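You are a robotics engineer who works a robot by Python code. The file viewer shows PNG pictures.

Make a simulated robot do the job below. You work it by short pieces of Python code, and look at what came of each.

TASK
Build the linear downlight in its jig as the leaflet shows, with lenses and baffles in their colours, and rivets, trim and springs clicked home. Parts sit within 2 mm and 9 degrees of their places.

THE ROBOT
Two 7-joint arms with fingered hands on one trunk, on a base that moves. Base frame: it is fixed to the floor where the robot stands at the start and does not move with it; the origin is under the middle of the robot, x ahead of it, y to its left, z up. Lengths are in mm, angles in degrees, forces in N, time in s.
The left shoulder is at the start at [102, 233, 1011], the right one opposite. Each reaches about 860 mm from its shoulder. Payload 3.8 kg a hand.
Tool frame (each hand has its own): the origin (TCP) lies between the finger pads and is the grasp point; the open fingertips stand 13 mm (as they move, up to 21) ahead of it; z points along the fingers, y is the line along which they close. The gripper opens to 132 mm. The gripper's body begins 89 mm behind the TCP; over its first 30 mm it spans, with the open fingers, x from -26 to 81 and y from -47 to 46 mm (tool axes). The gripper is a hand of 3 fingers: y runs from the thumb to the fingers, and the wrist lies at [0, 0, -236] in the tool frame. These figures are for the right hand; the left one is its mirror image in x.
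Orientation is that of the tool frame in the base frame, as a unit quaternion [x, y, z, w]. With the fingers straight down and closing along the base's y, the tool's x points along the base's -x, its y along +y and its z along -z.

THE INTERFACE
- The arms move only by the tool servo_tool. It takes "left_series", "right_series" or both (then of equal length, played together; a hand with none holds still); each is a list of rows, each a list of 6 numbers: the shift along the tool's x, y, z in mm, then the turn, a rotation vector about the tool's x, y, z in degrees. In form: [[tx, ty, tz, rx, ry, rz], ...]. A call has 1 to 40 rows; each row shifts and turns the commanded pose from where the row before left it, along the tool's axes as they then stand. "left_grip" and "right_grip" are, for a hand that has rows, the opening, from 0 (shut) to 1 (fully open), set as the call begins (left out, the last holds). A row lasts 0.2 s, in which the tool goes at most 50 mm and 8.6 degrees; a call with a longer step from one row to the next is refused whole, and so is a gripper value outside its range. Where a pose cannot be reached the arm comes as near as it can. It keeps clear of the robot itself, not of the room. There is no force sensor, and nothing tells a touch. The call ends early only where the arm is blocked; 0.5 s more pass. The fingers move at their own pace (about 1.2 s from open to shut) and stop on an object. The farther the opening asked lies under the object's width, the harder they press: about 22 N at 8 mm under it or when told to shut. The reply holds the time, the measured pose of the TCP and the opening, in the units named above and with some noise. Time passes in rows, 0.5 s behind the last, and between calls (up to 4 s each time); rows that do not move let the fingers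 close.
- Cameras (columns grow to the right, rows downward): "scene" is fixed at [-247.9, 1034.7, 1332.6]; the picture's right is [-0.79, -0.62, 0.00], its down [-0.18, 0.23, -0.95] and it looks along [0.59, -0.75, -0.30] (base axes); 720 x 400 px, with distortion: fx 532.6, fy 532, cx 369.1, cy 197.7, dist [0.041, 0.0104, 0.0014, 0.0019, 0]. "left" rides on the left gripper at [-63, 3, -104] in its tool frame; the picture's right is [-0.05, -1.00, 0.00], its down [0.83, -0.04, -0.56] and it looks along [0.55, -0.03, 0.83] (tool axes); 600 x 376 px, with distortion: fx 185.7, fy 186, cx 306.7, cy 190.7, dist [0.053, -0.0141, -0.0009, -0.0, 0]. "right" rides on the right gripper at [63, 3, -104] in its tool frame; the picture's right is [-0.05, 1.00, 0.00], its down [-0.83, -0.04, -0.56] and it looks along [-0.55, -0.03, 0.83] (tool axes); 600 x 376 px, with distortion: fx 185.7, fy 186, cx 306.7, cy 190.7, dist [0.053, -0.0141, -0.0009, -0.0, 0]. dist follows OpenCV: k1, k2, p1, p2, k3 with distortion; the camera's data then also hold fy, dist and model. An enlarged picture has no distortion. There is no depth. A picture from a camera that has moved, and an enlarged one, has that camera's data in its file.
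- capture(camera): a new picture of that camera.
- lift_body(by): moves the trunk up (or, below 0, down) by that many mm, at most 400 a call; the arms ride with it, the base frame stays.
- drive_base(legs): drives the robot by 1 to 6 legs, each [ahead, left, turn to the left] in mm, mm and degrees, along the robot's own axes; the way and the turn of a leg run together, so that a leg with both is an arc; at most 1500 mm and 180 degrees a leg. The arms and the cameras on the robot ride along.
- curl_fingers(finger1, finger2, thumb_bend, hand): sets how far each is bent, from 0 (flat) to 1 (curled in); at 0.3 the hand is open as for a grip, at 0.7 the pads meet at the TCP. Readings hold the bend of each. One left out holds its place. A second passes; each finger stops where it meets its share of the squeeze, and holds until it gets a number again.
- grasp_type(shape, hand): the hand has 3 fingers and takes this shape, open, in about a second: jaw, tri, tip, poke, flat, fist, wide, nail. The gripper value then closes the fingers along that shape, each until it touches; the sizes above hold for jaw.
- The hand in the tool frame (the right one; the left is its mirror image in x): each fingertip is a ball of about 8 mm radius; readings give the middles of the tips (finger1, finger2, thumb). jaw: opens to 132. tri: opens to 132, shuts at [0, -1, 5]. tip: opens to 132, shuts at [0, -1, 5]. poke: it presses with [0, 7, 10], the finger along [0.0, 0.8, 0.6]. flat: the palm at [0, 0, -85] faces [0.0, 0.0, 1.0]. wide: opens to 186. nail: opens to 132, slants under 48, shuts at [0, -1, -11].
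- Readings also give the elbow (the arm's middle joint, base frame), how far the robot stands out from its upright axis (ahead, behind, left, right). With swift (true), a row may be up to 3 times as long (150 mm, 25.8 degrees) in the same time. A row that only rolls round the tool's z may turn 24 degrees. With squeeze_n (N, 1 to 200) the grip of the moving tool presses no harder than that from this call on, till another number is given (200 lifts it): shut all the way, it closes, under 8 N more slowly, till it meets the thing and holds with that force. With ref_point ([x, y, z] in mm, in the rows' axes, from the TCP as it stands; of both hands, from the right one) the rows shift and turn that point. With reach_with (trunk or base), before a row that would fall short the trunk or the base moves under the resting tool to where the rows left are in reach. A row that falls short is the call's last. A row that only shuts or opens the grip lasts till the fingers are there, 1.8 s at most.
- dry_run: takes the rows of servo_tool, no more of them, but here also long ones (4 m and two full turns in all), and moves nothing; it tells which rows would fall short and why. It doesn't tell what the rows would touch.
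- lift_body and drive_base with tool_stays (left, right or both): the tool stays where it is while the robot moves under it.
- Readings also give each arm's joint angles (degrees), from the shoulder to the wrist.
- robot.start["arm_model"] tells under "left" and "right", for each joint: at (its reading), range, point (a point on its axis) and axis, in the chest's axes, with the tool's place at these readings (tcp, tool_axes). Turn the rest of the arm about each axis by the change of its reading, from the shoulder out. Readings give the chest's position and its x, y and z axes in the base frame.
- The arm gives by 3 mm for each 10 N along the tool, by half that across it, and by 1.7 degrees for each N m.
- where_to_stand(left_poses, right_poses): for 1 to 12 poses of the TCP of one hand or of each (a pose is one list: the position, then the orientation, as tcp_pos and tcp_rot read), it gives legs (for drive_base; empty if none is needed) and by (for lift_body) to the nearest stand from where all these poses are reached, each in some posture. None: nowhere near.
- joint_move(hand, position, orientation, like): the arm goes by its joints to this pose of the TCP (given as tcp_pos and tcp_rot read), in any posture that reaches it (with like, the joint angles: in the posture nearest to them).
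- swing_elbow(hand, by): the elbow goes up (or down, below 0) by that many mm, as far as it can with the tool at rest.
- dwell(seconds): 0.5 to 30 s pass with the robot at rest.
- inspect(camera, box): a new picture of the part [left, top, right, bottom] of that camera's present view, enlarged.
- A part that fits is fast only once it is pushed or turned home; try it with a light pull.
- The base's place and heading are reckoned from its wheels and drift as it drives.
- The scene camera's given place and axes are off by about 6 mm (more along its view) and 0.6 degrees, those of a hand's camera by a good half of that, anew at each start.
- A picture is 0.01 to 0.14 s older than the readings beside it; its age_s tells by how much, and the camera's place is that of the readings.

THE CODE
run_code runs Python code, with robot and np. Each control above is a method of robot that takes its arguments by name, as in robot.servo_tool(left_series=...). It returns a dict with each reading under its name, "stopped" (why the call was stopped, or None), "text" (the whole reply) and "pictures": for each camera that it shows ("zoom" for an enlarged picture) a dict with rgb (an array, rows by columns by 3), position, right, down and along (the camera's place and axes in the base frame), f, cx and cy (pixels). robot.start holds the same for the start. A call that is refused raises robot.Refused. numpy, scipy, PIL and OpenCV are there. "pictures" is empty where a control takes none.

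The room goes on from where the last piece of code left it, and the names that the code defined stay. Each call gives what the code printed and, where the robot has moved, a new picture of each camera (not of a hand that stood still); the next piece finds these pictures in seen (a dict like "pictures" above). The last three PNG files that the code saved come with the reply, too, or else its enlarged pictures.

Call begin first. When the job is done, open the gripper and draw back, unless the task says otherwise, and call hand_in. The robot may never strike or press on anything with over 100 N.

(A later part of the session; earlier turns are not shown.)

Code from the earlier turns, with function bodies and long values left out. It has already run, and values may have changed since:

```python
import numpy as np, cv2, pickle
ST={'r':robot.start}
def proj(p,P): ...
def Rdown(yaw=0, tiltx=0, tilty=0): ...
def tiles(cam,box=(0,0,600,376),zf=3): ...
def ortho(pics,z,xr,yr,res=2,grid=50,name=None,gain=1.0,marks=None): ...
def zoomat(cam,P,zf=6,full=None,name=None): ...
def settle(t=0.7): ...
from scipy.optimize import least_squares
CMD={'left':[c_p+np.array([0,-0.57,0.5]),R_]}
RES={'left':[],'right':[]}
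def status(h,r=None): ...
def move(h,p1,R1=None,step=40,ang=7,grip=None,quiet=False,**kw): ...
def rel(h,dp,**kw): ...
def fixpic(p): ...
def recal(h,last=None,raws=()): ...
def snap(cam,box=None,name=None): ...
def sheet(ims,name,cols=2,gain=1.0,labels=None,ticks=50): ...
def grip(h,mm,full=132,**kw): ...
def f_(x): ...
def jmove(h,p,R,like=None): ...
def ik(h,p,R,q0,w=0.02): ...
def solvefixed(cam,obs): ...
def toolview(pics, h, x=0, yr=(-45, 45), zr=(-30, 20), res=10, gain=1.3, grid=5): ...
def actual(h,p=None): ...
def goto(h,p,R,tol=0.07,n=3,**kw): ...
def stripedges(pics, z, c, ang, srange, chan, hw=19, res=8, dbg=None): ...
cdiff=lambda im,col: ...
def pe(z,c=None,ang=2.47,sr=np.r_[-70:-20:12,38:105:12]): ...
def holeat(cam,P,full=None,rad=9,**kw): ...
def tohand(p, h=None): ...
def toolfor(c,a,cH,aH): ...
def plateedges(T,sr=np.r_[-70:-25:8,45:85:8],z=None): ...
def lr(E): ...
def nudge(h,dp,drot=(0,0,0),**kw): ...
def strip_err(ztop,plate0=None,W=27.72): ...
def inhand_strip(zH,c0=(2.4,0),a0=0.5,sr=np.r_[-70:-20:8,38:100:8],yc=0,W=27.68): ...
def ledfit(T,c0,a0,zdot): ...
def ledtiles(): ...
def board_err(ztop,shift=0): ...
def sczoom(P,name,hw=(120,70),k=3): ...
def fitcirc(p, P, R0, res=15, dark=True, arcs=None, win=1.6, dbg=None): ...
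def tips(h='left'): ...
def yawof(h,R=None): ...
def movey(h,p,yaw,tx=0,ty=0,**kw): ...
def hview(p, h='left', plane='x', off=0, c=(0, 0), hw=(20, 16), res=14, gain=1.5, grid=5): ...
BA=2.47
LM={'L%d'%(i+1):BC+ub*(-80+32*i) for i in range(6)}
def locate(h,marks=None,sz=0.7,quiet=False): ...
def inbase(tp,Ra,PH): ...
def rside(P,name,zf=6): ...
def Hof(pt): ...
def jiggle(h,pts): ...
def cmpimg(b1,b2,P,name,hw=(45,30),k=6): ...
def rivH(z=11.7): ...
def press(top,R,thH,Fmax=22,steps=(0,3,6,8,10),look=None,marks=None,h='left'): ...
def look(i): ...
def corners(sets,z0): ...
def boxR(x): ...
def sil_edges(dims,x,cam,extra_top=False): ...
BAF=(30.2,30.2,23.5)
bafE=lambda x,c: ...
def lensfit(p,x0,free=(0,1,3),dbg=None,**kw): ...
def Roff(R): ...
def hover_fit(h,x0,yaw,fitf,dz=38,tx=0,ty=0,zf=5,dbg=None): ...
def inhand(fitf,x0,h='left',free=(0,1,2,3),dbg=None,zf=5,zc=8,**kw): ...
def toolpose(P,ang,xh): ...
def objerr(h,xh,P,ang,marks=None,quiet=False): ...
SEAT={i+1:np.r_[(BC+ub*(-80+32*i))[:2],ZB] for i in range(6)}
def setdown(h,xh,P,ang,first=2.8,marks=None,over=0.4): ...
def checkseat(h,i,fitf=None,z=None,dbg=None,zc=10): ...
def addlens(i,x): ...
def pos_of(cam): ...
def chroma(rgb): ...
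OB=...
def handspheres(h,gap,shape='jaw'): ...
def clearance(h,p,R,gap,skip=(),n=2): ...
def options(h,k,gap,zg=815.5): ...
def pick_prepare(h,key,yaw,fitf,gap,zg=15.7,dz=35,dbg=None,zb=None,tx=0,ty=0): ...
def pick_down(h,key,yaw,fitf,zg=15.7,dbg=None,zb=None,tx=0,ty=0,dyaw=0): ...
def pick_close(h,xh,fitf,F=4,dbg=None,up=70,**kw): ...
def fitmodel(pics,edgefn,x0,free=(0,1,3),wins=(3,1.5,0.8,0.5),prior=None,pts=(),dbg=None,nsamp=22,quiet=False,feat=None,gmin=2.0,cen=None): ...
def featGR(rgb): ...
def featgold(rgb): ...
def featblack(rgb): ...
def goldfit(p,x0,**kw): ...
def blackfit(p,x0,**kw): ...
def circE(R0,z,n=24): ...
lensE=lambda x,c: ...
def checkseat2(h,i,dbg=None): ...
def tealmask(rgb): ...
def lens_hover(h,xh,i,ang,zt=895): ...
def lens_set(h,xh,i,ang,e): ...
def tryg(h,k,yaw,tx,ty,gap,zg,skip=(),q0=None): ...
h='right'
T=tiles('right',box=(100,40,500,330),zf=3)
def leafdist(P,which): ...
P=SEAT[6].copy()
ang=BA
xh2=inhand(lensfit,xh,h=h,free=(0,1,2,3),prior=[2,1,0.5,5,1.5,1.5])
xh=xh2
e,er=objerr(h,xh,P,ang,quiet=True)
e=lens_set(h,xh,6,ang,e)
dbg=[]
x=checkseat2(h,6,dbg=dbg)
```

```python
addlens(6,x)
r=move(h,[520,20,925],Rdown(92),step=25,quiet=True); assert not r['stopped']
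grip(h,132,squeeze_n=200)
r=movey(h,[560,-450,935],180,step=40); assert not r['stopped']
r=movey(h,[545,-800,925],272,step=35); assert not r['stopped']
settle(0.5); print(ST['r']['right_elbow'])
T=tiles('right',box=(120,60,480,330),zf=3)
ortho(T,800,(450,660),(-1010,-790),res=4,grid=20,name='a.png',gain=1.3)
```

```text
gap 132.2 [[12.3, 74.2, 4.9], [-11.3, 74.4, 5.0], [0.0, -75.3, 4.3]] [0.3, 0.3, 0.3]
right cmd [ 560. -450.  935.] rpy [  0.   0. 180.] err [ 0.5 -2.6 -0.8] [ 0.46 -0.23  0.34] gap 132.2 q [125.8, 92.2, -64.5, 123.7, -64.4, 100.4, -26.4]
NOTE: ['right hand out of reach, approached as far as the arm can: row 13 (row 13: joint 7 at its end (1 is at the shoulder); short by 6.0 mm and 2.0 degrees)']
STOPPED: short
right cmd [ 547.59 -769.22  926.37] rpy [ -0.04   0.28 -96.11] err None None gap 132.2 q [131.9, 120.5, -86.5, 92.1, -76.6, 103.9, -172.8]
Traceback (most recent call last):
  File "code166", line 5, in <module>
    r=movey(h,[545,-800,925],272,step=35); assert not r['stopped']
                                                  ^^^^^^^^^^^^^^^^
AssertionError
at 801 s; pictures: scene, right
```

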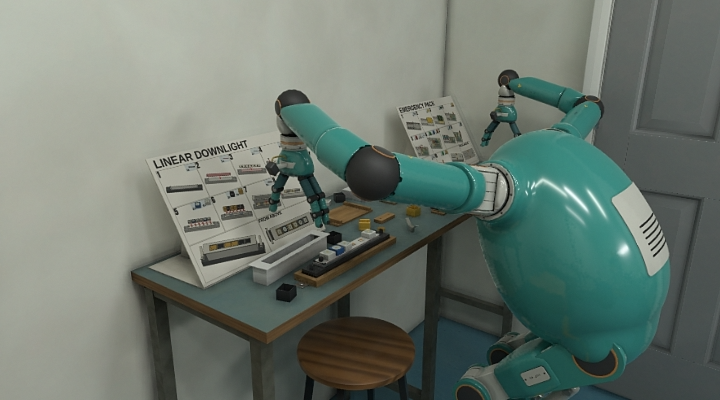

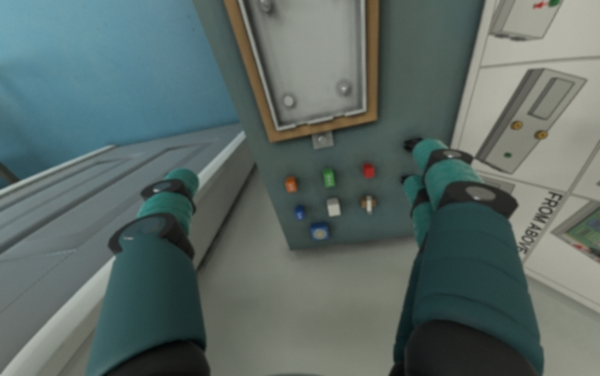

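```python
p0=CMD[h][0].copy()
jiggle(h,[([545,-790,920],Rdown(255)),([545,-800,915],Rdown(250)),([545,-820,910],Rdown(245)),([548,-830,905],Rdown(245))])
print(ST['r']['right_elbow']); status(h)
T=tiles('right',box=(200,100,420,290),zf=5)
ortho(T,800,(470,630),(-1000,-830),res=5,grid=10,name='a.png',gain=1.3)
```

```text
right frame fit [-1.36  0.14 -0.55  0.06 -0.17 -0.05] n 4 chi 0.7294467835952801
[263.1, -746.6, 1086.9]
right cmd [ 546.65 -829.85  904.44] rpy [   0.13    0.13 -115.05] err [-0.6  -0.24  0.25] [-0.02 -0.08  0.05] gap 132.2 q [126.8, 119.7, -88.4, 80.6, -77.7, 99.3, -166.1]
at 806 s; pictures: scene, right, a.png
```

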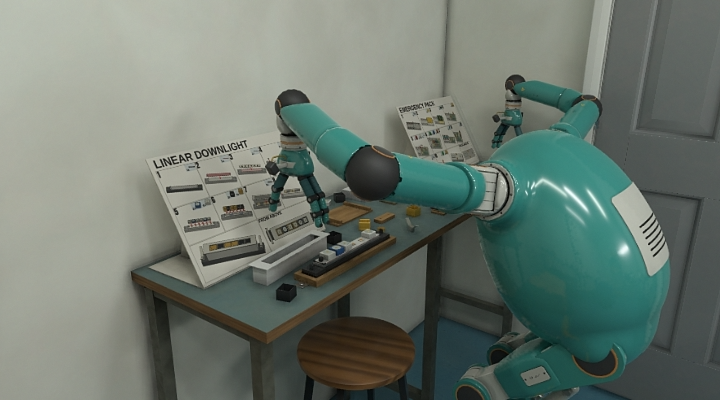

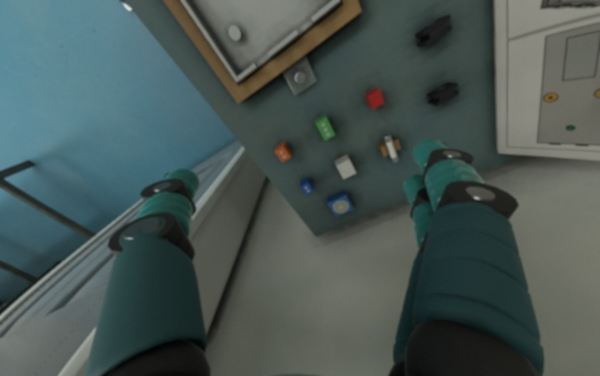

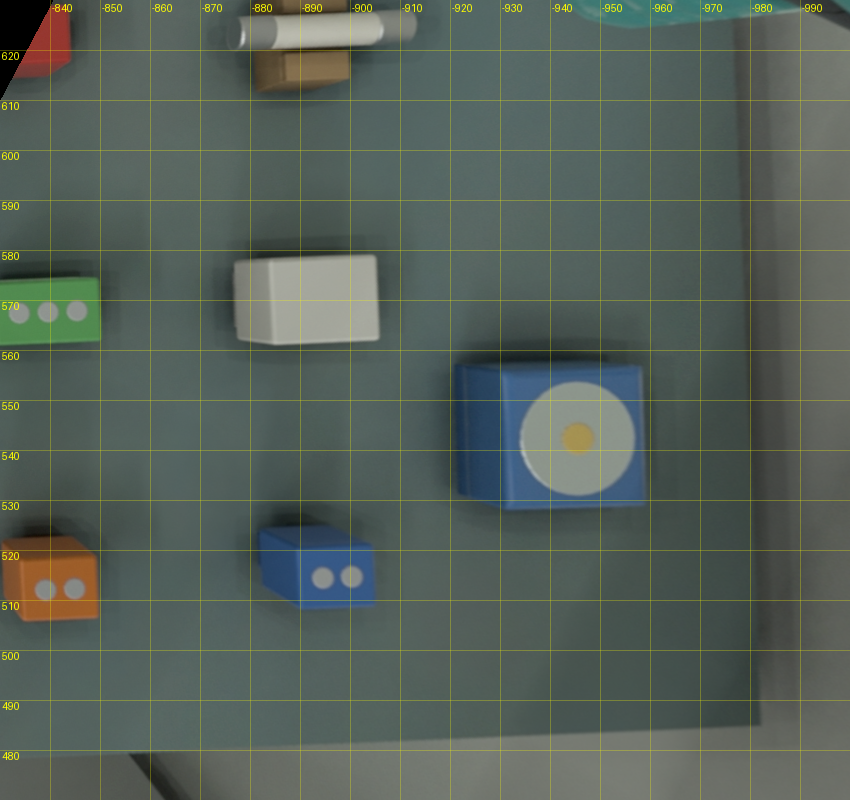

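```python
p=zoomat(h,[544,-934,810],6); dbg=[]; x=lensfit(p,[544,-934,800,2],dbg=dbg); OB['B2']=(x[0],x[1],800,814,26,26,x[3])
OB['sidewall']=(550,-979-60,0,1500,2000,120,2.3); OB['cw']=(570,-886.5,800,816,17,20,2); OB['cb']=(519,-888.5,800,816,12,14,2); OB['fuse']=(622,-885,800,820,22,36,2)
for ty in (0,-5,5): tryg('right','B2',-88,0,ty,34,815.7,q0=[125,120,-88,60,-78,95,150])
r=move(h,[545,-740,930],step=30,quiet=True); assert not r['stopped']
r=movey(h,[545,-740,930],-30,step=30); assert not r['stopped']
r=movey(h,[545,-830,915],-70,step=30); assert not r['stopped']
```

```text
fit [ 544.6  -934.08  800.      1.94    0.      0.  ] inliers 106 / 106 rms 0.07
right B2 yaw -88 0 0 zdir [ 0.  0. -1.] [(-4.9, 'sidewall'), (16.1, 'cw'), (23.7, 'fuse'), (30.9, 'cb')] ik 0.0 [ 113.  110. -101.   53.  -65.   83.  143.]
right B2 yaw -88 0 -5 zdir [ 0.   -0.09 -1.  ] [(15.4, 'cw'), (16.0, 'sidewall'), (22.1, 'fuse'), (30.2, 'cb')] ik 0.0 [ 115.  114. -101.   62.  -72.   80.  150.]
right B2 yaw -88 0 5 zdir [-0.    0.09 -1.  ] [(-25.9, 'sidewall'), (16.4, 'cw'), (25.0, 'fuse'), (31.2, 'cb')] ik 0.0 [108. 106. -99.  43. -58.  88. 137.]
right cmd [ 545. -740.  930.] rpy [  0.   0. -30.] err [ 0.9 -2.7 -1.2] [-0.11  0.03 -0.27] gap 132.2 q [124.1, 121.0, -78.9, 97.8, -73.8, 102.6, 126.7]
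right cmd [ 545. -830.  915.] rpy [  0.   0. -70.] err [-0.4 -0.1  0.2] [-0.    0.   -0.21] gap 132.2 q [120.8, 119.4, -82.4, 79.9, -76.7, 100.1, 148.9]
at 818 s; pictures: scene, right, 2649_zoom.png
```

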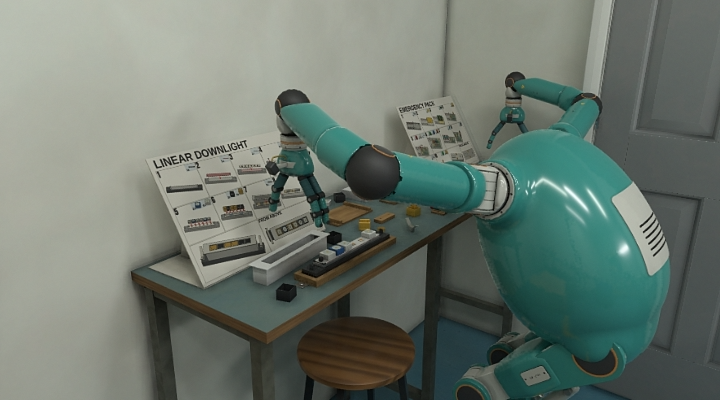

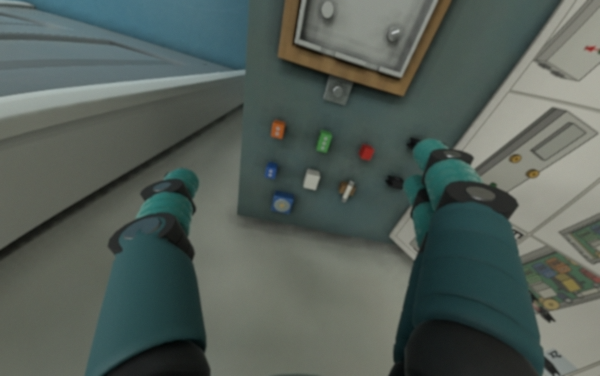

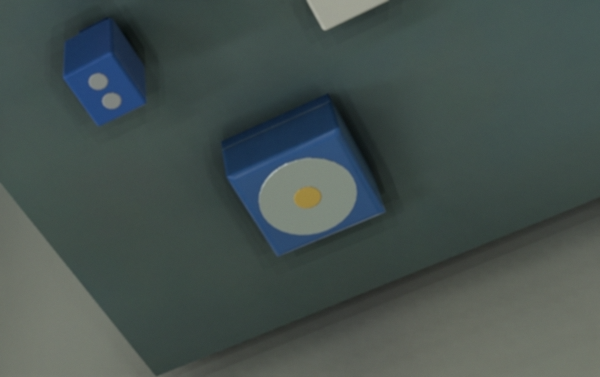

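```python
grip(h,35,squeeze_n=200)
R=Rdown(-88,0,-4)
r=move(h,[544.6,-890,880],R,step=20); assert not r['stopped']
r=move(h,[544.6,-932,848],R,step=10); assert not r['stopped']; settle(0.5)
p=zoomat(h,[544.6,-934,810],4.5); dbg=[]; x=lensfit(p,[544.6,-934,800,2],dbg=dbg); OB['B2']=(x[0],x[1],800,814,26,26,x[3])
sheet(dbg,'a.png',cols=1,ticks=0); sczoom([544,-934,1000],'b.png',hw=(300,190),k=1.5);
```

```text
gap 33.8 [[11.6, 22.8, 5.3], [-11.7, 23.3, 5.5], [-0.1, -24.5, 3.3]] [0.61, 0.61, 0.59]
right cmd [ 544.6 -890.   880. ] rpy [  0.  -4. -88.] err [ 0.6 -0.2 -0.5] [0.03 0.16 0.18] gap 34.8 q [115.3, 117.6, -86.3, 71.2, -78.2, 91.8, 157.6]
right cmd [ 544.6 -932.   848. ] rpy [  0.  -4. -88.] err [ 0.2 -1.6  0.3] [-0.05  0.08  0.19] gap 34.8 q [110.9, 113.2, -91.0, 58.9, -73.7, 85.9, 148.0]
fit [ 545.04 -933.69  800.      1.76    0.      0.  ] inliers 143 / 167 rms 0.16
at 824 s; pictures: scene, right, a.png, b.png
```

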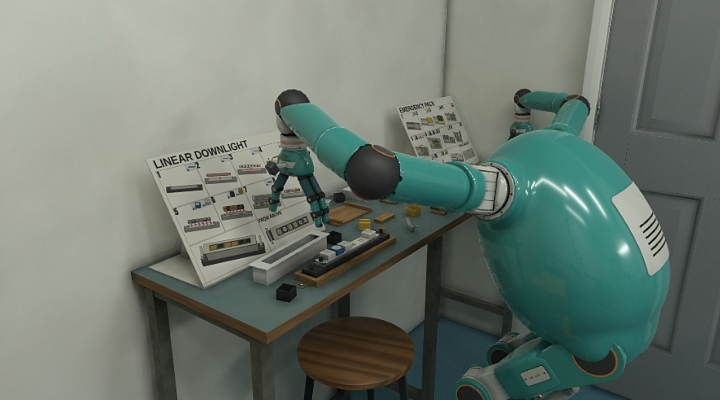

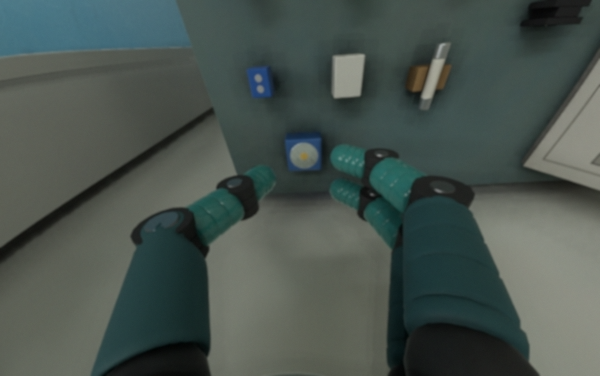

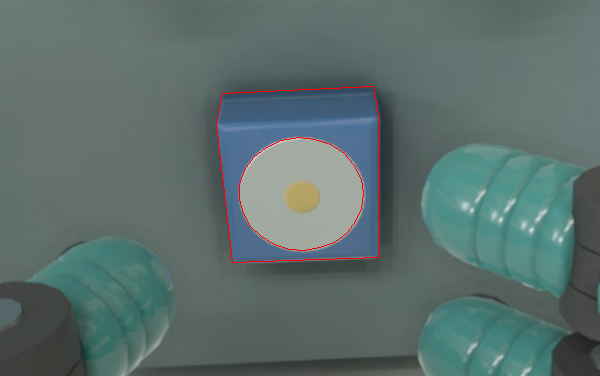

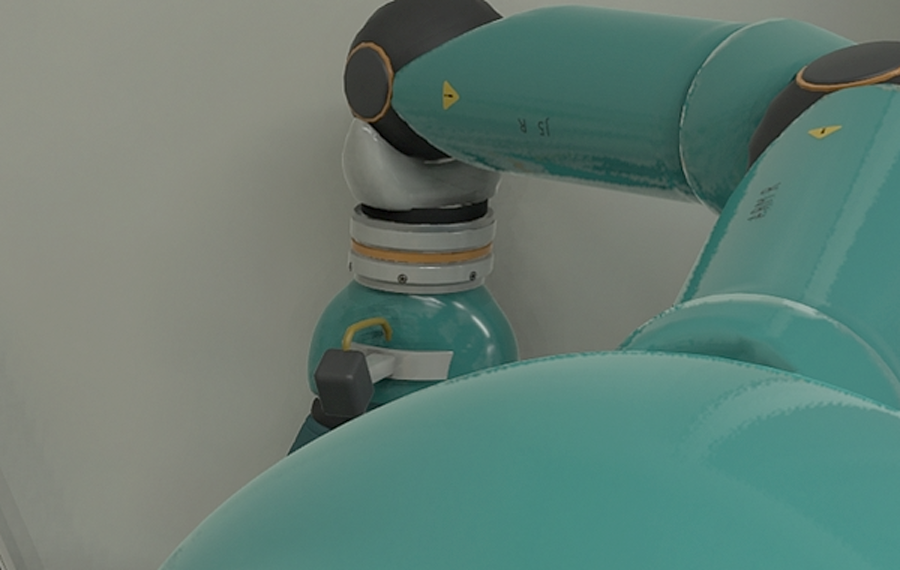

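```python
dbg=[]; xh=pick_down(h,'B2',-88,lensfit,dbg=dbg,ty=-4,zg=15.6); sheet(dbg,'a.png',cols=1,ticks=0); tips(h)
```

```text
clearance [(11.9, 'sidewall'), (15.7, 'cw')]
fit [ 544.36 -933.66  800.64    1.75    0.      0.  ] inliers 193 / 202 rms 0.09
correction [-0.78  0.11  0.41]
right cmd [ 544.76 -933.57  816.01] rpy [  0.    -4.   -88.24] err [ 0.54 -0.23  0.29] [-0.14  0.14 -0.06] gap 34.8 q [107.2, 112.5, -94.1, 60.0, -70.0, 80.0, 148.4]
fit [ 544.55 -933.49  800.88    1.76    0.      0.  ] inliers 201 / 202 rms 0.09
in hand before closing [  0.31  -1.18 -15.13   0.12  -4.02   0.02]
  t 827.3 gap 34.8 [[11.8, 25.0, 4.5], [-12.8, 25.2, 4.8], [0.3, -26.7, 4.7]] [0.6, 0.6, 0.59] tcp [545.3, -933.8, 816.3]
at 827 s; pictures: scene, right, a.png
```

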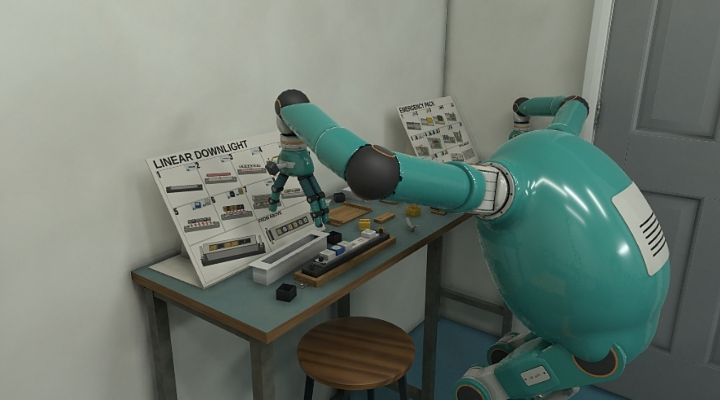

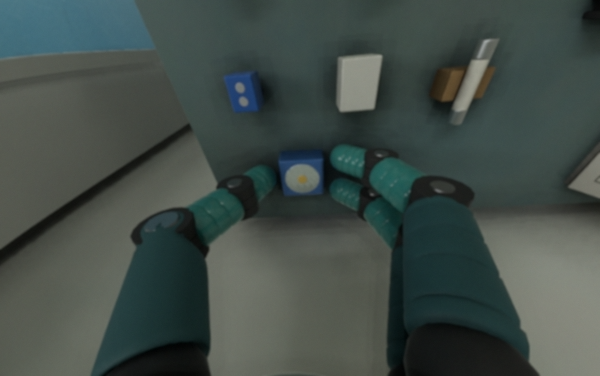

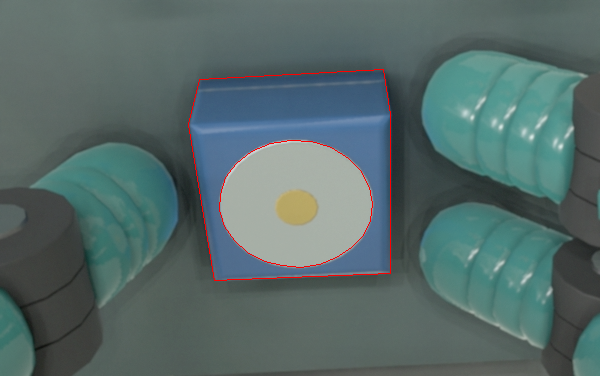

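```python
dbg=[]; xh=pick_close(h,xh,lensfit,F=4,dbg=dbg,up=45,prior=[2,1,0.5,5,1.5,1.5]); sheet(dbg,'a.png',cols=1,ticks=0)
```

```text
gap 23.6 [[12.1, 19.2, 5.3], [-11.8, 18.9, 4.9], [0.1, -20.8, 4.0]] [0.63, 0.63, 0.63]
  t 831.5 gap 23.6 [[12.1, 19.2, 5.3], [-11.8, 18.9, 4.9], [0.1, -20.8, 4.0]] [0.63, 0.63, 0.63] tcp [544.9, -933.9, 859.4]
fit [  0.02  -1.25 -14.74  -0.45  -3.61  -0.28] inliers 137 / 157 rms 0.06
at 831 s; pictures: scene, right, a.png
```

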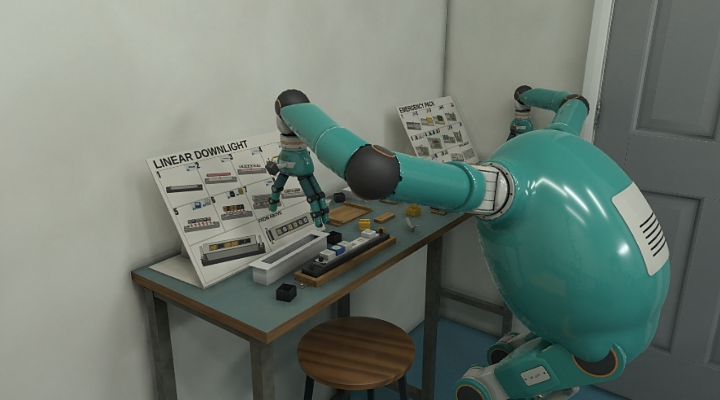

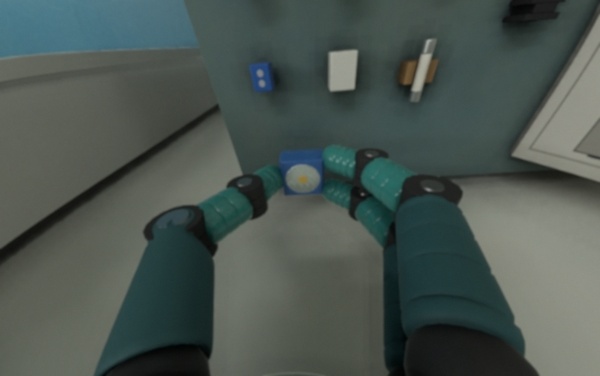

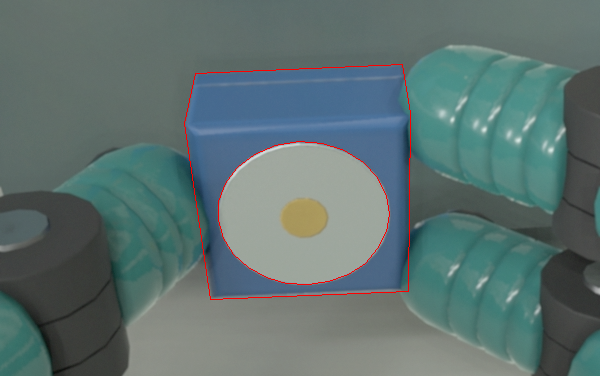

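```python
r=move(h,[545,-880,895],Rdown(-84,0,-4),step=20,quiet=True); assert not r['stopped']
r=move(h,[548,-800,925],Rdown(-50),step=25,quiet=True); assert not r['stopped']
r=movey(h,[560,-550,930],40,step=30,quiet=True); assert not r['stopped']
r=movey(h,[560,-250,925],92.5,step=30); assert not r['stopped']
r=move(h,[520,40,910],step=30); assert not r['stopped']
P=SEAT[5].copy(); ang=BA
p,R=toolpose(P,ang,xh)
r=move(h,p+[0,0,32],R,step=12); settle(0.5)
dbg=[]; xh=inhand(lensfit,xh,h=h,free=(0,1,2,3,4,5),prior=[2,1,0.5,5,1,1],dbg=dbg); sheet(dbg,'a.png',cols=1,ticks=0)
e,er=objerr(h,xh,P,ang)
```

```text
right cmd [ 560. -250.  925.] rpy [ 0.   0.  92.5] err [ 1.4 -1.1 -1.7] [ 0.   -0.16  0.01] gap 22.9 q [134.8, 55.6, -69.1, 114.3, -67.6, 96.7, 88.6]
right cmd [520.  40. 910.] rpy [ 0.   0.  92.5] err [ 3.3 -1.5 -3.8] [-0.32 -0.01 -0.15] gap 23.8 q [146.3, 3.9, -74.1, 64.0, -72.1, 94.3, 90.1]
right cmd [513.3   91.46 881.54] rpy [ 0.25 -3.61 92.91] err [ 4.1   0.34 -4.34] [-0.04  0.15 -0.4 ] gap 23.8 q [145.4, -4.6, -74.7, 53.2, -74.1, 89.5, 86.9]
fit [  0.41  -0.58 -15.3   -0.6   -3.74  -0.35] inliers 140 / 166 rms 0.07
locate right ['D3', 'D6'] shift [ 2.07 -1.65 -1.81] res 0.03 true-cmd [ 2.93 -1.74 -2.63]
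  object - target [ 3.25 -1.   28.85] rot [-0.06  0.04 -0.61]
at 844 s; pictures: scene, right, a.png
```

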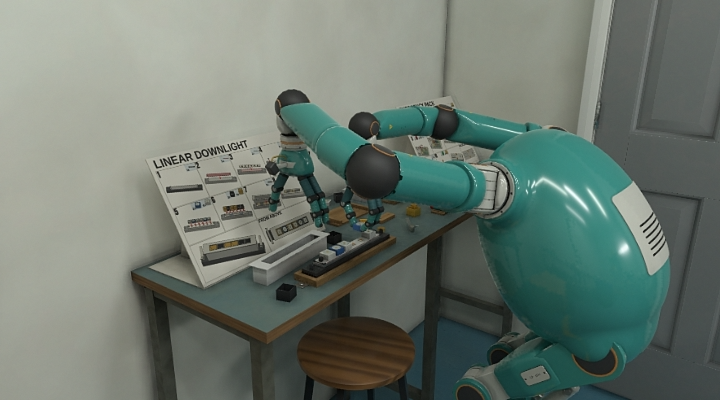

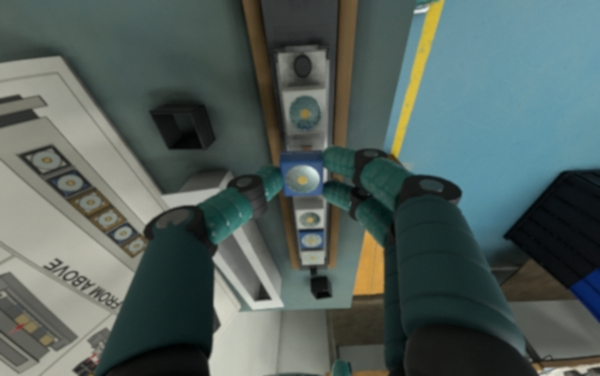

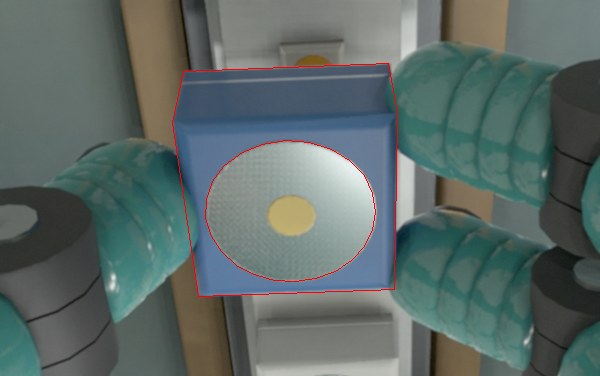

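```python
def rejig(h,dz=4,d=3):
    p0,R0=CMD[h][0].copy(),CMD[h][1]; snap(h); RES[h]=RES[h][-1:]
    jiggle(h,[(p0+[0,0,dz],R0),(p0+[0,d,dz],R0),(p0+[0,d,0],R0),(p0,R0)])
rejig(h)
e,er=objerr(h,xh,P,ang)
nudge(h,[-e[0],-e[1],-e[2]+17],drot=-er,step=6); settle(0.5)
e,er=objerr(h,xh,P,ang)
```

```text
right frame fit [ 3.48 -0.29 -2.87  0.02  0.11 -0.47] n 5 chi 0.7160337970657388
locate right ['D3', 'D1', 'D2', 'D6'] shift [-0.78 -0.95  0.22] res 0.13 true-cmd [-0.68 -1.09  0.32]
  object - target [ 3.11 -0.65 28.94] rot [-0.12  0.05 -0.61]
locate right ['D3', 'D1', 'D2', 'D6'] shift [-0.54 -0.65  0.37] res 0.1 true-cmd [-0.42 -0.51  0.75]
  object - target [ 0.23  0.55 17.42] rot [-0.24  0.15  0.38]
at 850 s; pictures: scene, right, 2727_zoom.png, 2728_zoom.png, 2729_zoom.png
```

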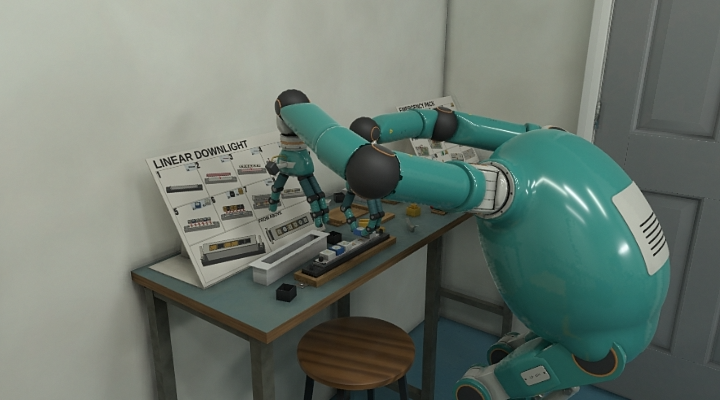

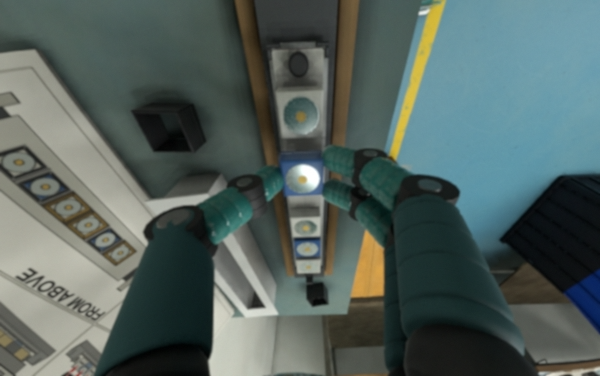

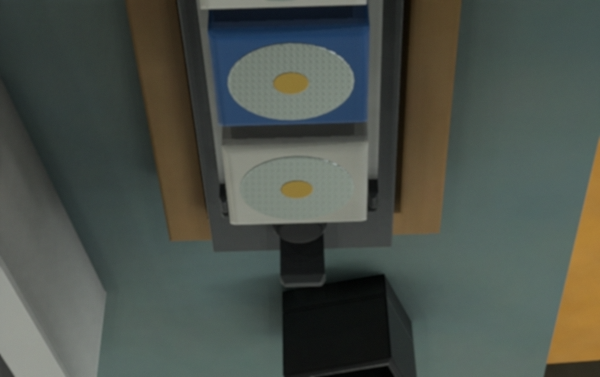

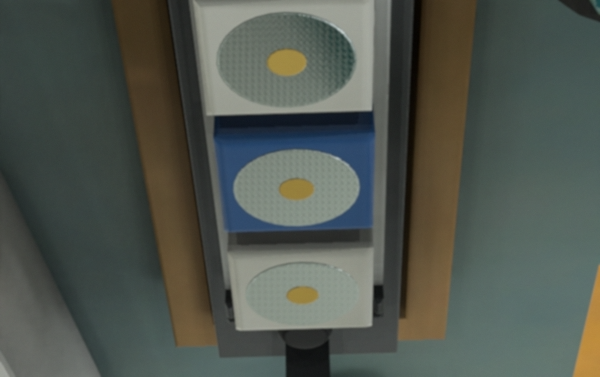

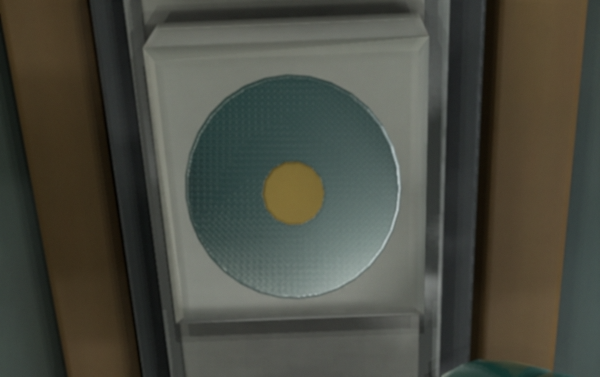

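```python
e=lens_set(h,xh,5,ang,e)
if e[2]>0.2:
    nudge(h,[0,0,-e[2]-0.3]); settle(0.5); objerr(h,xh,P,ang,quiet=True)
grip(h,33); settle(0.5); rel(h,[0,0,25],step=6,quiet=True); settle(0.5)
dbg=[]; x=checkseat(h,5,dbg=dbg); x=checkseat2(h,5,dbg=dbg); sheet(dbg,'a.png',cols=2,ticks=0)
```

```text
object - target [-0.38 -0.3   6.39] rot [-0.17 -0.04  0.41]
  object - target [-0.2  -0.48  2.71] rot [-0.24  0.08  0.39]
  object - target [-0.18 -0.46  2.78] rot [-0.23  0.08  0.38]
  object - target [-0.35  0.34 -0.89] rot [-0.14  0.15  0.36]
  t 855.2 gap 21.4 [[12.3, 17.0, 4.9], [-11.3, 18.3, 4.9], [-0.7, -18.6, 4.6]] [0.64, 0.64, 0.63] tcp [513.9, 90.9, 848.8]
fit [  0.94  -0.71 -14.58   0.55  -3.74  -0.35] inliers 133 / 151 rms 0.11
gap 33.1 [[12.1, 23.9, 5.1], [-11.5, 24.7, 5.4], [0.1, -25.3, 3.7]] [0.6, 0.6, 0.6]
seat 5 offset [ 0.04  0.27 -0.37] yaw 1.45
seat 5 offset (z fixed) [0.04 0.05 0.  ] yaw 1.61
at 859 s; pictures: scene, right, a.png
```

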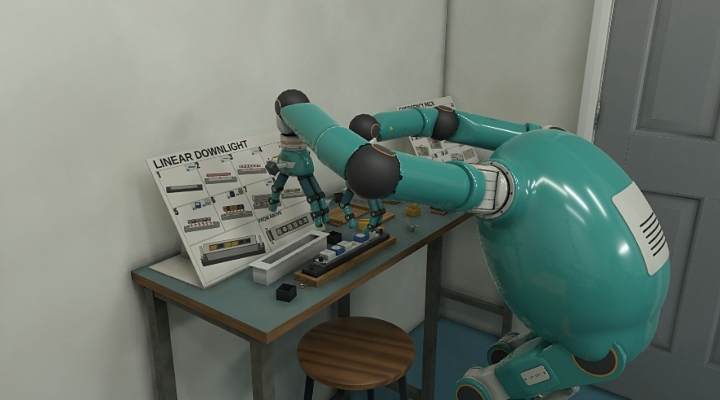

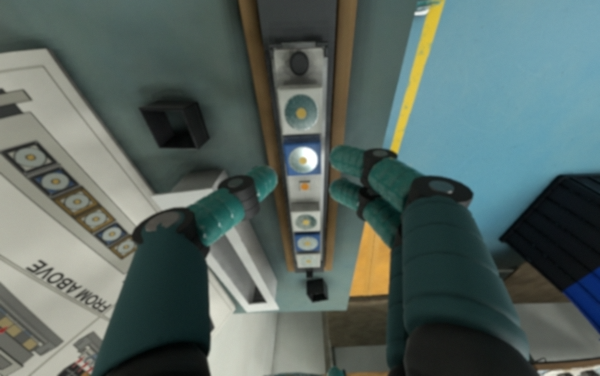

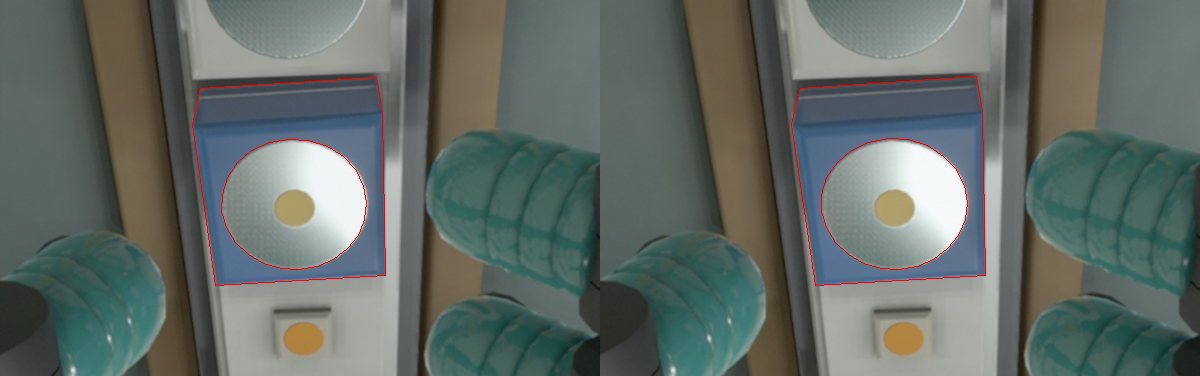

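```python
addlens(5,x)
r=move('right',[520,40,925],Rdown(92),step=25,quiet=True); assert not r['stopped']
r=move('right',[640,-300,930],Rdown(70),step=35,quiet=True); assert not r['stopped']
h='left'
RES[h]=[]
VK=[];VG=[]
for pos,yaw in (([590,80,905],180),([600,60,880],135),([600,40,875],90),([590,-10,875],90),([590,-30,870],150),([590,-30,880],45),([580,20,880],-60),([590,50,885],-90)):
    r=movey(h,pos,yaw,step=30,quiet=True); assert not r['stopped']; settle(0.5); full=snap(h)
    a=zoomat(h,[614.5,80,812],4.5,full); b=zoomat(h,[613,-45,812],4.5,full)
    if a is not None: VK.append(a)
    if b is not None: VG.append(b)
print([np.round((s[1]+s[2])/2,1) for s in RES[h] if s[2] is not None])
sheet([cv2.resize(p['rgb'],None,fx=0.5,fy=0.5) for p in VK+VG],'a.png',cols=4,ticks=0,gain=1.3)
```

```text
[array([0.7, 0.2, 3.9]), array([-0.3,  0.2,  2.4]), array([ 0. , -0.1,  2.9]), array([1.2, 0.1, 2.7]), array([0.8, 0.3, 2.2]), array([-0.6,  0.8,  1.9]), array([0.9, 1. , 2.3]), array([0.5, 1. , 1.9])]
at 885 s; pictures: scene, right, left, a.png
```

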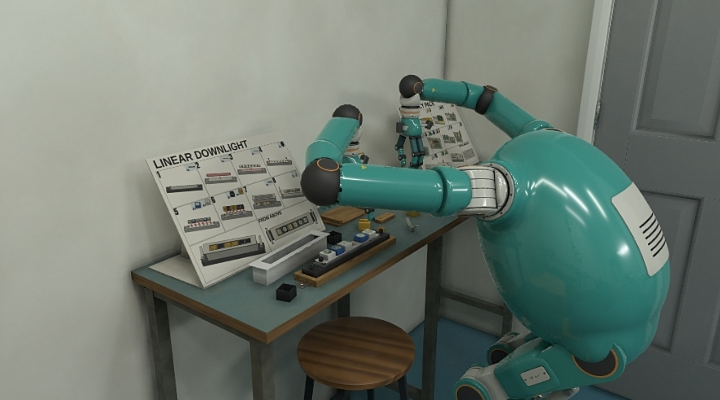

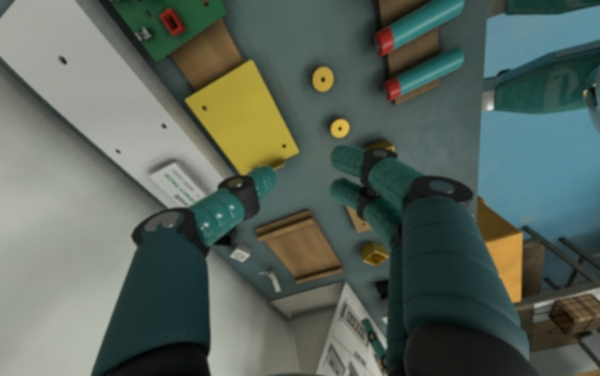

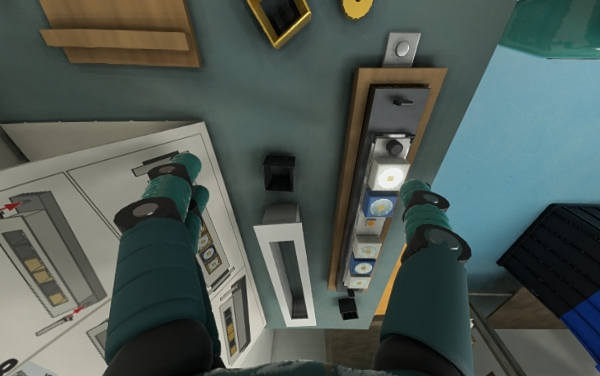

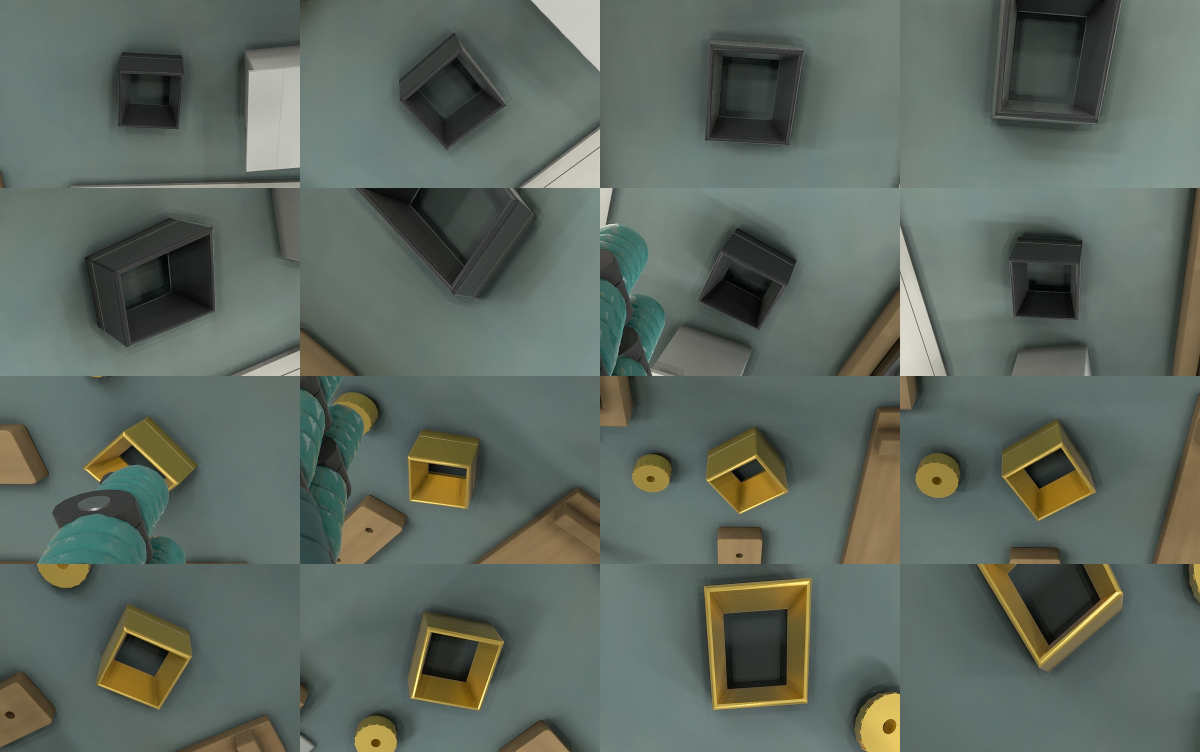

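```python
recal(h,raws=[p['raw'] for p in VK+VG])
def refix(p):
    q=dict(p['raw']); q['rgb']=p['rgb']; return fixpic(q)
VK=[refix(p) for p in VK]; VG=[refix(p) for p in VG]
def edgedata(p,x,dims,feat,win,gmin):
    im=cv2.GaussianBlur(feat(p['rgb']),(0,0),1.0); mask=tealmask(p['rgb']); R=boxR(x); hh,w=mask.shape
    sc=p['f']/((x[:3]-p['position'])@p['along']); c2=proj(p,x[:3]+R.apply([0,0,dims[2]/2]))[0]; D=[]
    for A,B in sil_edges(dims,x,p['position']):
        n=16; M=A+np.linspace(0.12,0.88,n)[:,None]*(B-A); uv=proj(p,x[:3]+R.apply(M)); t=uv[-1]-uv[0]
        if np.linalg.norm(t)<12: continue
        t/=np.linalg.norm(t); nr=np.array([-t[1],t[0]])
        if nr@(uv.mean(0)-c2)<0: nr=-nr
        ds=np.arange(-win*sc-1,win*sc+1.01,0.5); S=uv[:,None]+ds[None,:,None]*nr
        ok=(S[...,0].min(1)>1)&(S[...,0].max(1)<w-2)&(S[...,1].min(1)>1)&(S[...,1].max(1)<hh-2)
        Sx=S[...,0].astype(np.float32);Sy=S[...,1].astype(np.float32)
        v=cv2.blur(cv2.remap(im,Sx,Sy,cv2.INTER_LINEAR),(1,3)); mk=cv2.remap(mask,Sx,Sy,cv2.INTER_NEAREST).max(1)>0
        gr=np.gradient(v,axis=1)
        for j in np.where(ok&~mk)[0]:
            i=int(np.argmax(gr[j]))
            if gr[j,i]<gmin or i<2 or i>len(ds)-3: continue
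            dd=0.5*(gr[j,i-1]-gr[j,i+1])/(gr[j,i-1]-2*gr[j,i]+gr[j,i+1]-1e-9)
            D.append(np.r_[M[j]/dims,uv[j]+(ds[i]+dd*0.5)*nr,nr,sc])
    return np.array(D)
def fitdims(V,x0,feat,ff,gmin):
    xs=[ff(p,x0,quiet=True) for p in V]; print(np.round([x[:4] for x in xs],1).tolist())
    dims=np.array(BAF,float)
    for win in (1.2,0.8,0.6):
        DD=[edgedata(p,x,dims,feat,win,gmin) for p,x in zip(V,xs)]
        def res(v):
            d=np.array([v[0],v[0],v[1]]); out=[]
            for k,(p,D) in enumerate(zip(V,DD)):
                t=v[5+4*k:9+4*k]; x=np.r_[v[2]+t[0],v[3]+t[1],800+t[2],v[4]+t[3],0,0]
                if len(D): out.append(((proj(p,x[:3]+boxR(x).apply(D[:,:3]*d))-D[:,3:5])*D[:,5:7]).sum(1)/D[:,7]/0.3)
                out.append(t/np.array([0.5,0.5,0.5,0.3]))
            return np.concatenate(out)
        s=least_squares(res,np.r_[dims[0],dims[2],x0[0],x0[1],x0[3],np.zeros(4*len(V))],loss='soft_l1',f_scale=0.7); v=s.x
        dims=np.array([v[0],v[0],v[1]]); xs=[np.r_[v[2]+v[5+4*k],v[3]+v[6+4*k],800+v[7+4*k],v[4]+v[8+4*k],0,0] for k in range(len(V))]
        print(v[:5],[len(D) for D in DD],'med res',np.median(np.abs(s.fun))*0.3)
    print(np.round(v[5:].reshape(-1,4),1)); return v
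vk=fitdims(VK,[614.5,80,800,0],featblack,blackfit,0.4)
vg=fitdims(VG[1:],[613,-45,800,36.6],featgold,goldfit,0.5)
```

```text
left frame fit [ 0.38  0.54  2.56 -0.04 -0.13 -0.01] n 10 chi 0.9295482457197614
[[614.2, 80.3, 800.0, -0.5], [615.0, 80.3, 800.0, 1.9], [613.9, 80.9, 800.0, -0.1], [615.8, 81.1, 800.0, -0.4], [615.0, 80.0, 800.0, -0.3], [614.4, 79.9, 800.0, -0.6], [615.6, 80.1, 800.0, 0.1], [616.0, 80.0, 800.0, 0.5]]
[ 30.9   23.17 615.11  80.24  -0.22] [96, 96, 94, 63, 96, 52, 96, 96] med res 0.05272424838932513
[ 30.9   23.17 615.13  80.24  -0.26] [96, 96, 96, 55, 96, 51, 96, 95] med res 0.057049237444951086
[ 30.94  23.13 615.16  80.23  -0.26] [96, 96, 96, 59, 96, 51, 96, 86] med res 0.05356500603258181
[[-0.4 -0.2 -0.9  0.3]
 [ 0.1  0.1 -0.2  0.1]
 [-0.8  0.2 -0.   0. ]
 [ 1.5  1.4 -7.3 -0.2]
 [ 0.2 -0.4  0.1 -0.1]
 [-0.3  0.   0.3 -0.1]
 [ 0.   0.1  0.2  0.2]
 [ 0.4 -0.5  0.3 -0.2]]
[[612.2, -46.6, 800.0, 40.2], [611.8, -46.5, 800.0, 40.4], [611.5, -46.1, 800.0, 41.7], [612.0, -46.7, 800.0, 32.5], [612.2, -46.2, 800.0, 36.5], [612.4, -48.1, 800.0, 36.7], [613.2, -46.7, 800.0, 36.7]]
[ 31.2   23.87 612.27 -47.01  36.76] [92, 96, 86, 79, 86, 32, 65] med res 0.04517318853272332
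[ 31.27  23.68 612.37 -47.09  36.72] [96, 96, 96, 96, 96, 64, 67] med res 0.036921668618626245
[ 31.27  23.68 612.37 -47.08  36.73] [96, 96, 96, 96, 96, 64, 67] med res 0.03662728577843994
[[ 0.3  0.  -0.1  0.1]
 [-0.8  0.3 -0.4 -0. ]
 [-0.3  0.4 -0.9 -0. ]
 [ 0.1 -0.4  0.2  0. ]
 [-0.3  0.1 -0.2 -0.1]
 [ 0.2 -0.   0.8  0. ]
 [ 0.5 -0.4  0.5  0. ]]
at 885 s; pictures: none, as the robot has not moved
```

```python
BAFK=(30.93,30.93,23.15); BAFG=(31.27,31.27,23.68)
def goldfit(p,x0,**kw): return fitmodel(p,lambda x,c: sil_edges(BAFG,x,c),x0,feat=featgold,gmin=0.5,cen=[0,0,12],wins=(3,1.5,1,0.6,0.6),**kw)
def blackfit(p,x0,**kw): return fitmodel(p,lambda x,c: sil_edges(BAFK,x,c),x0,feat=featblack,gmin=0.4,cen=[0,0,12],wins=(3,1.5,1,0.6,0.6),**kw)
OB['K2']=(615.1,80.2,800,823.5,31,31,-0.3); OB['G1']=(612.4,-47.1,800,823.5,31,31,36.7)
r=move('left',[570,120,930],step=30,quiet=True); assert not r['stopped']
r=movey('left',[560,230,935],120,step=30); assert not r['stopped']
h='right'; grip(h,39,squeeze_n=200)
R=Rdown(56.2,3,-4)
r=move(h,[760,-215,900],R,step=30); assert not r['stopped']
r=move(h,[810,-197,865],R,step=15); assert not r['stopped']; settle(0.5)
rejig(h)
dbg=[]; p=zoomat(h,[829.6,-189.8,812],4.5); x=blackfit(p,[829.6,-189.8,800,56.2],dbg=dbg); x2=blackfit(p,x,free=(0,1,2,3),dbg=dbg); sheet(dbg,'a.png',cols=2,ticks=0)
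```

```text
left cmd [560. 230. 935.] rpy [  0.   0. 120.] err [-0.1  0.7  0.6] [-0.11 -0.2   0.16] gap 131.4 q [88.0, 117.6, -38.7, 110.5, -64.4, 98.5, 56.7]
gap 38.9 [[11.5, 26.9, 4.6], [-11.9, 26.4, 5.6], [-0.1, -28.4, 4.2]] [0.58, 0.58, 0.58]
right cmd [ 760. -215.  900.] rpy [-3.  -4.  56.2] err [2.2 0.3 2.3] [-0.31 -0.02  0.31] gap 39.1 q [134.1, 39.1, -77.8, 68.0, -80.5, 94.0, 92.4]
right cmd [ 810. -197.  865.] rpy [-3.  -4.  56.2] err [ 2.6 -0.8  1. ] [-0.05 -0.01  0.16] gap 39.1 q [132.1, 28.8, -79.4, 47.6, -83.1, 91.3, 81.3]
right frame fit [ 1.1   0.37  1.94 -0.14 -0.16  0.19] n 5 chi 0.8176220725996994
fit [ 830.82 -188.6   800.     56.71    0.      0.  ] inliers 102 / 133 rms 0.11
fit [ 830.95 -188.56  799.     56.87    0.      0.  ] inliers 108 / 134 rms 0.09
at 902 s; pictures: scene, right, left, a.png
```

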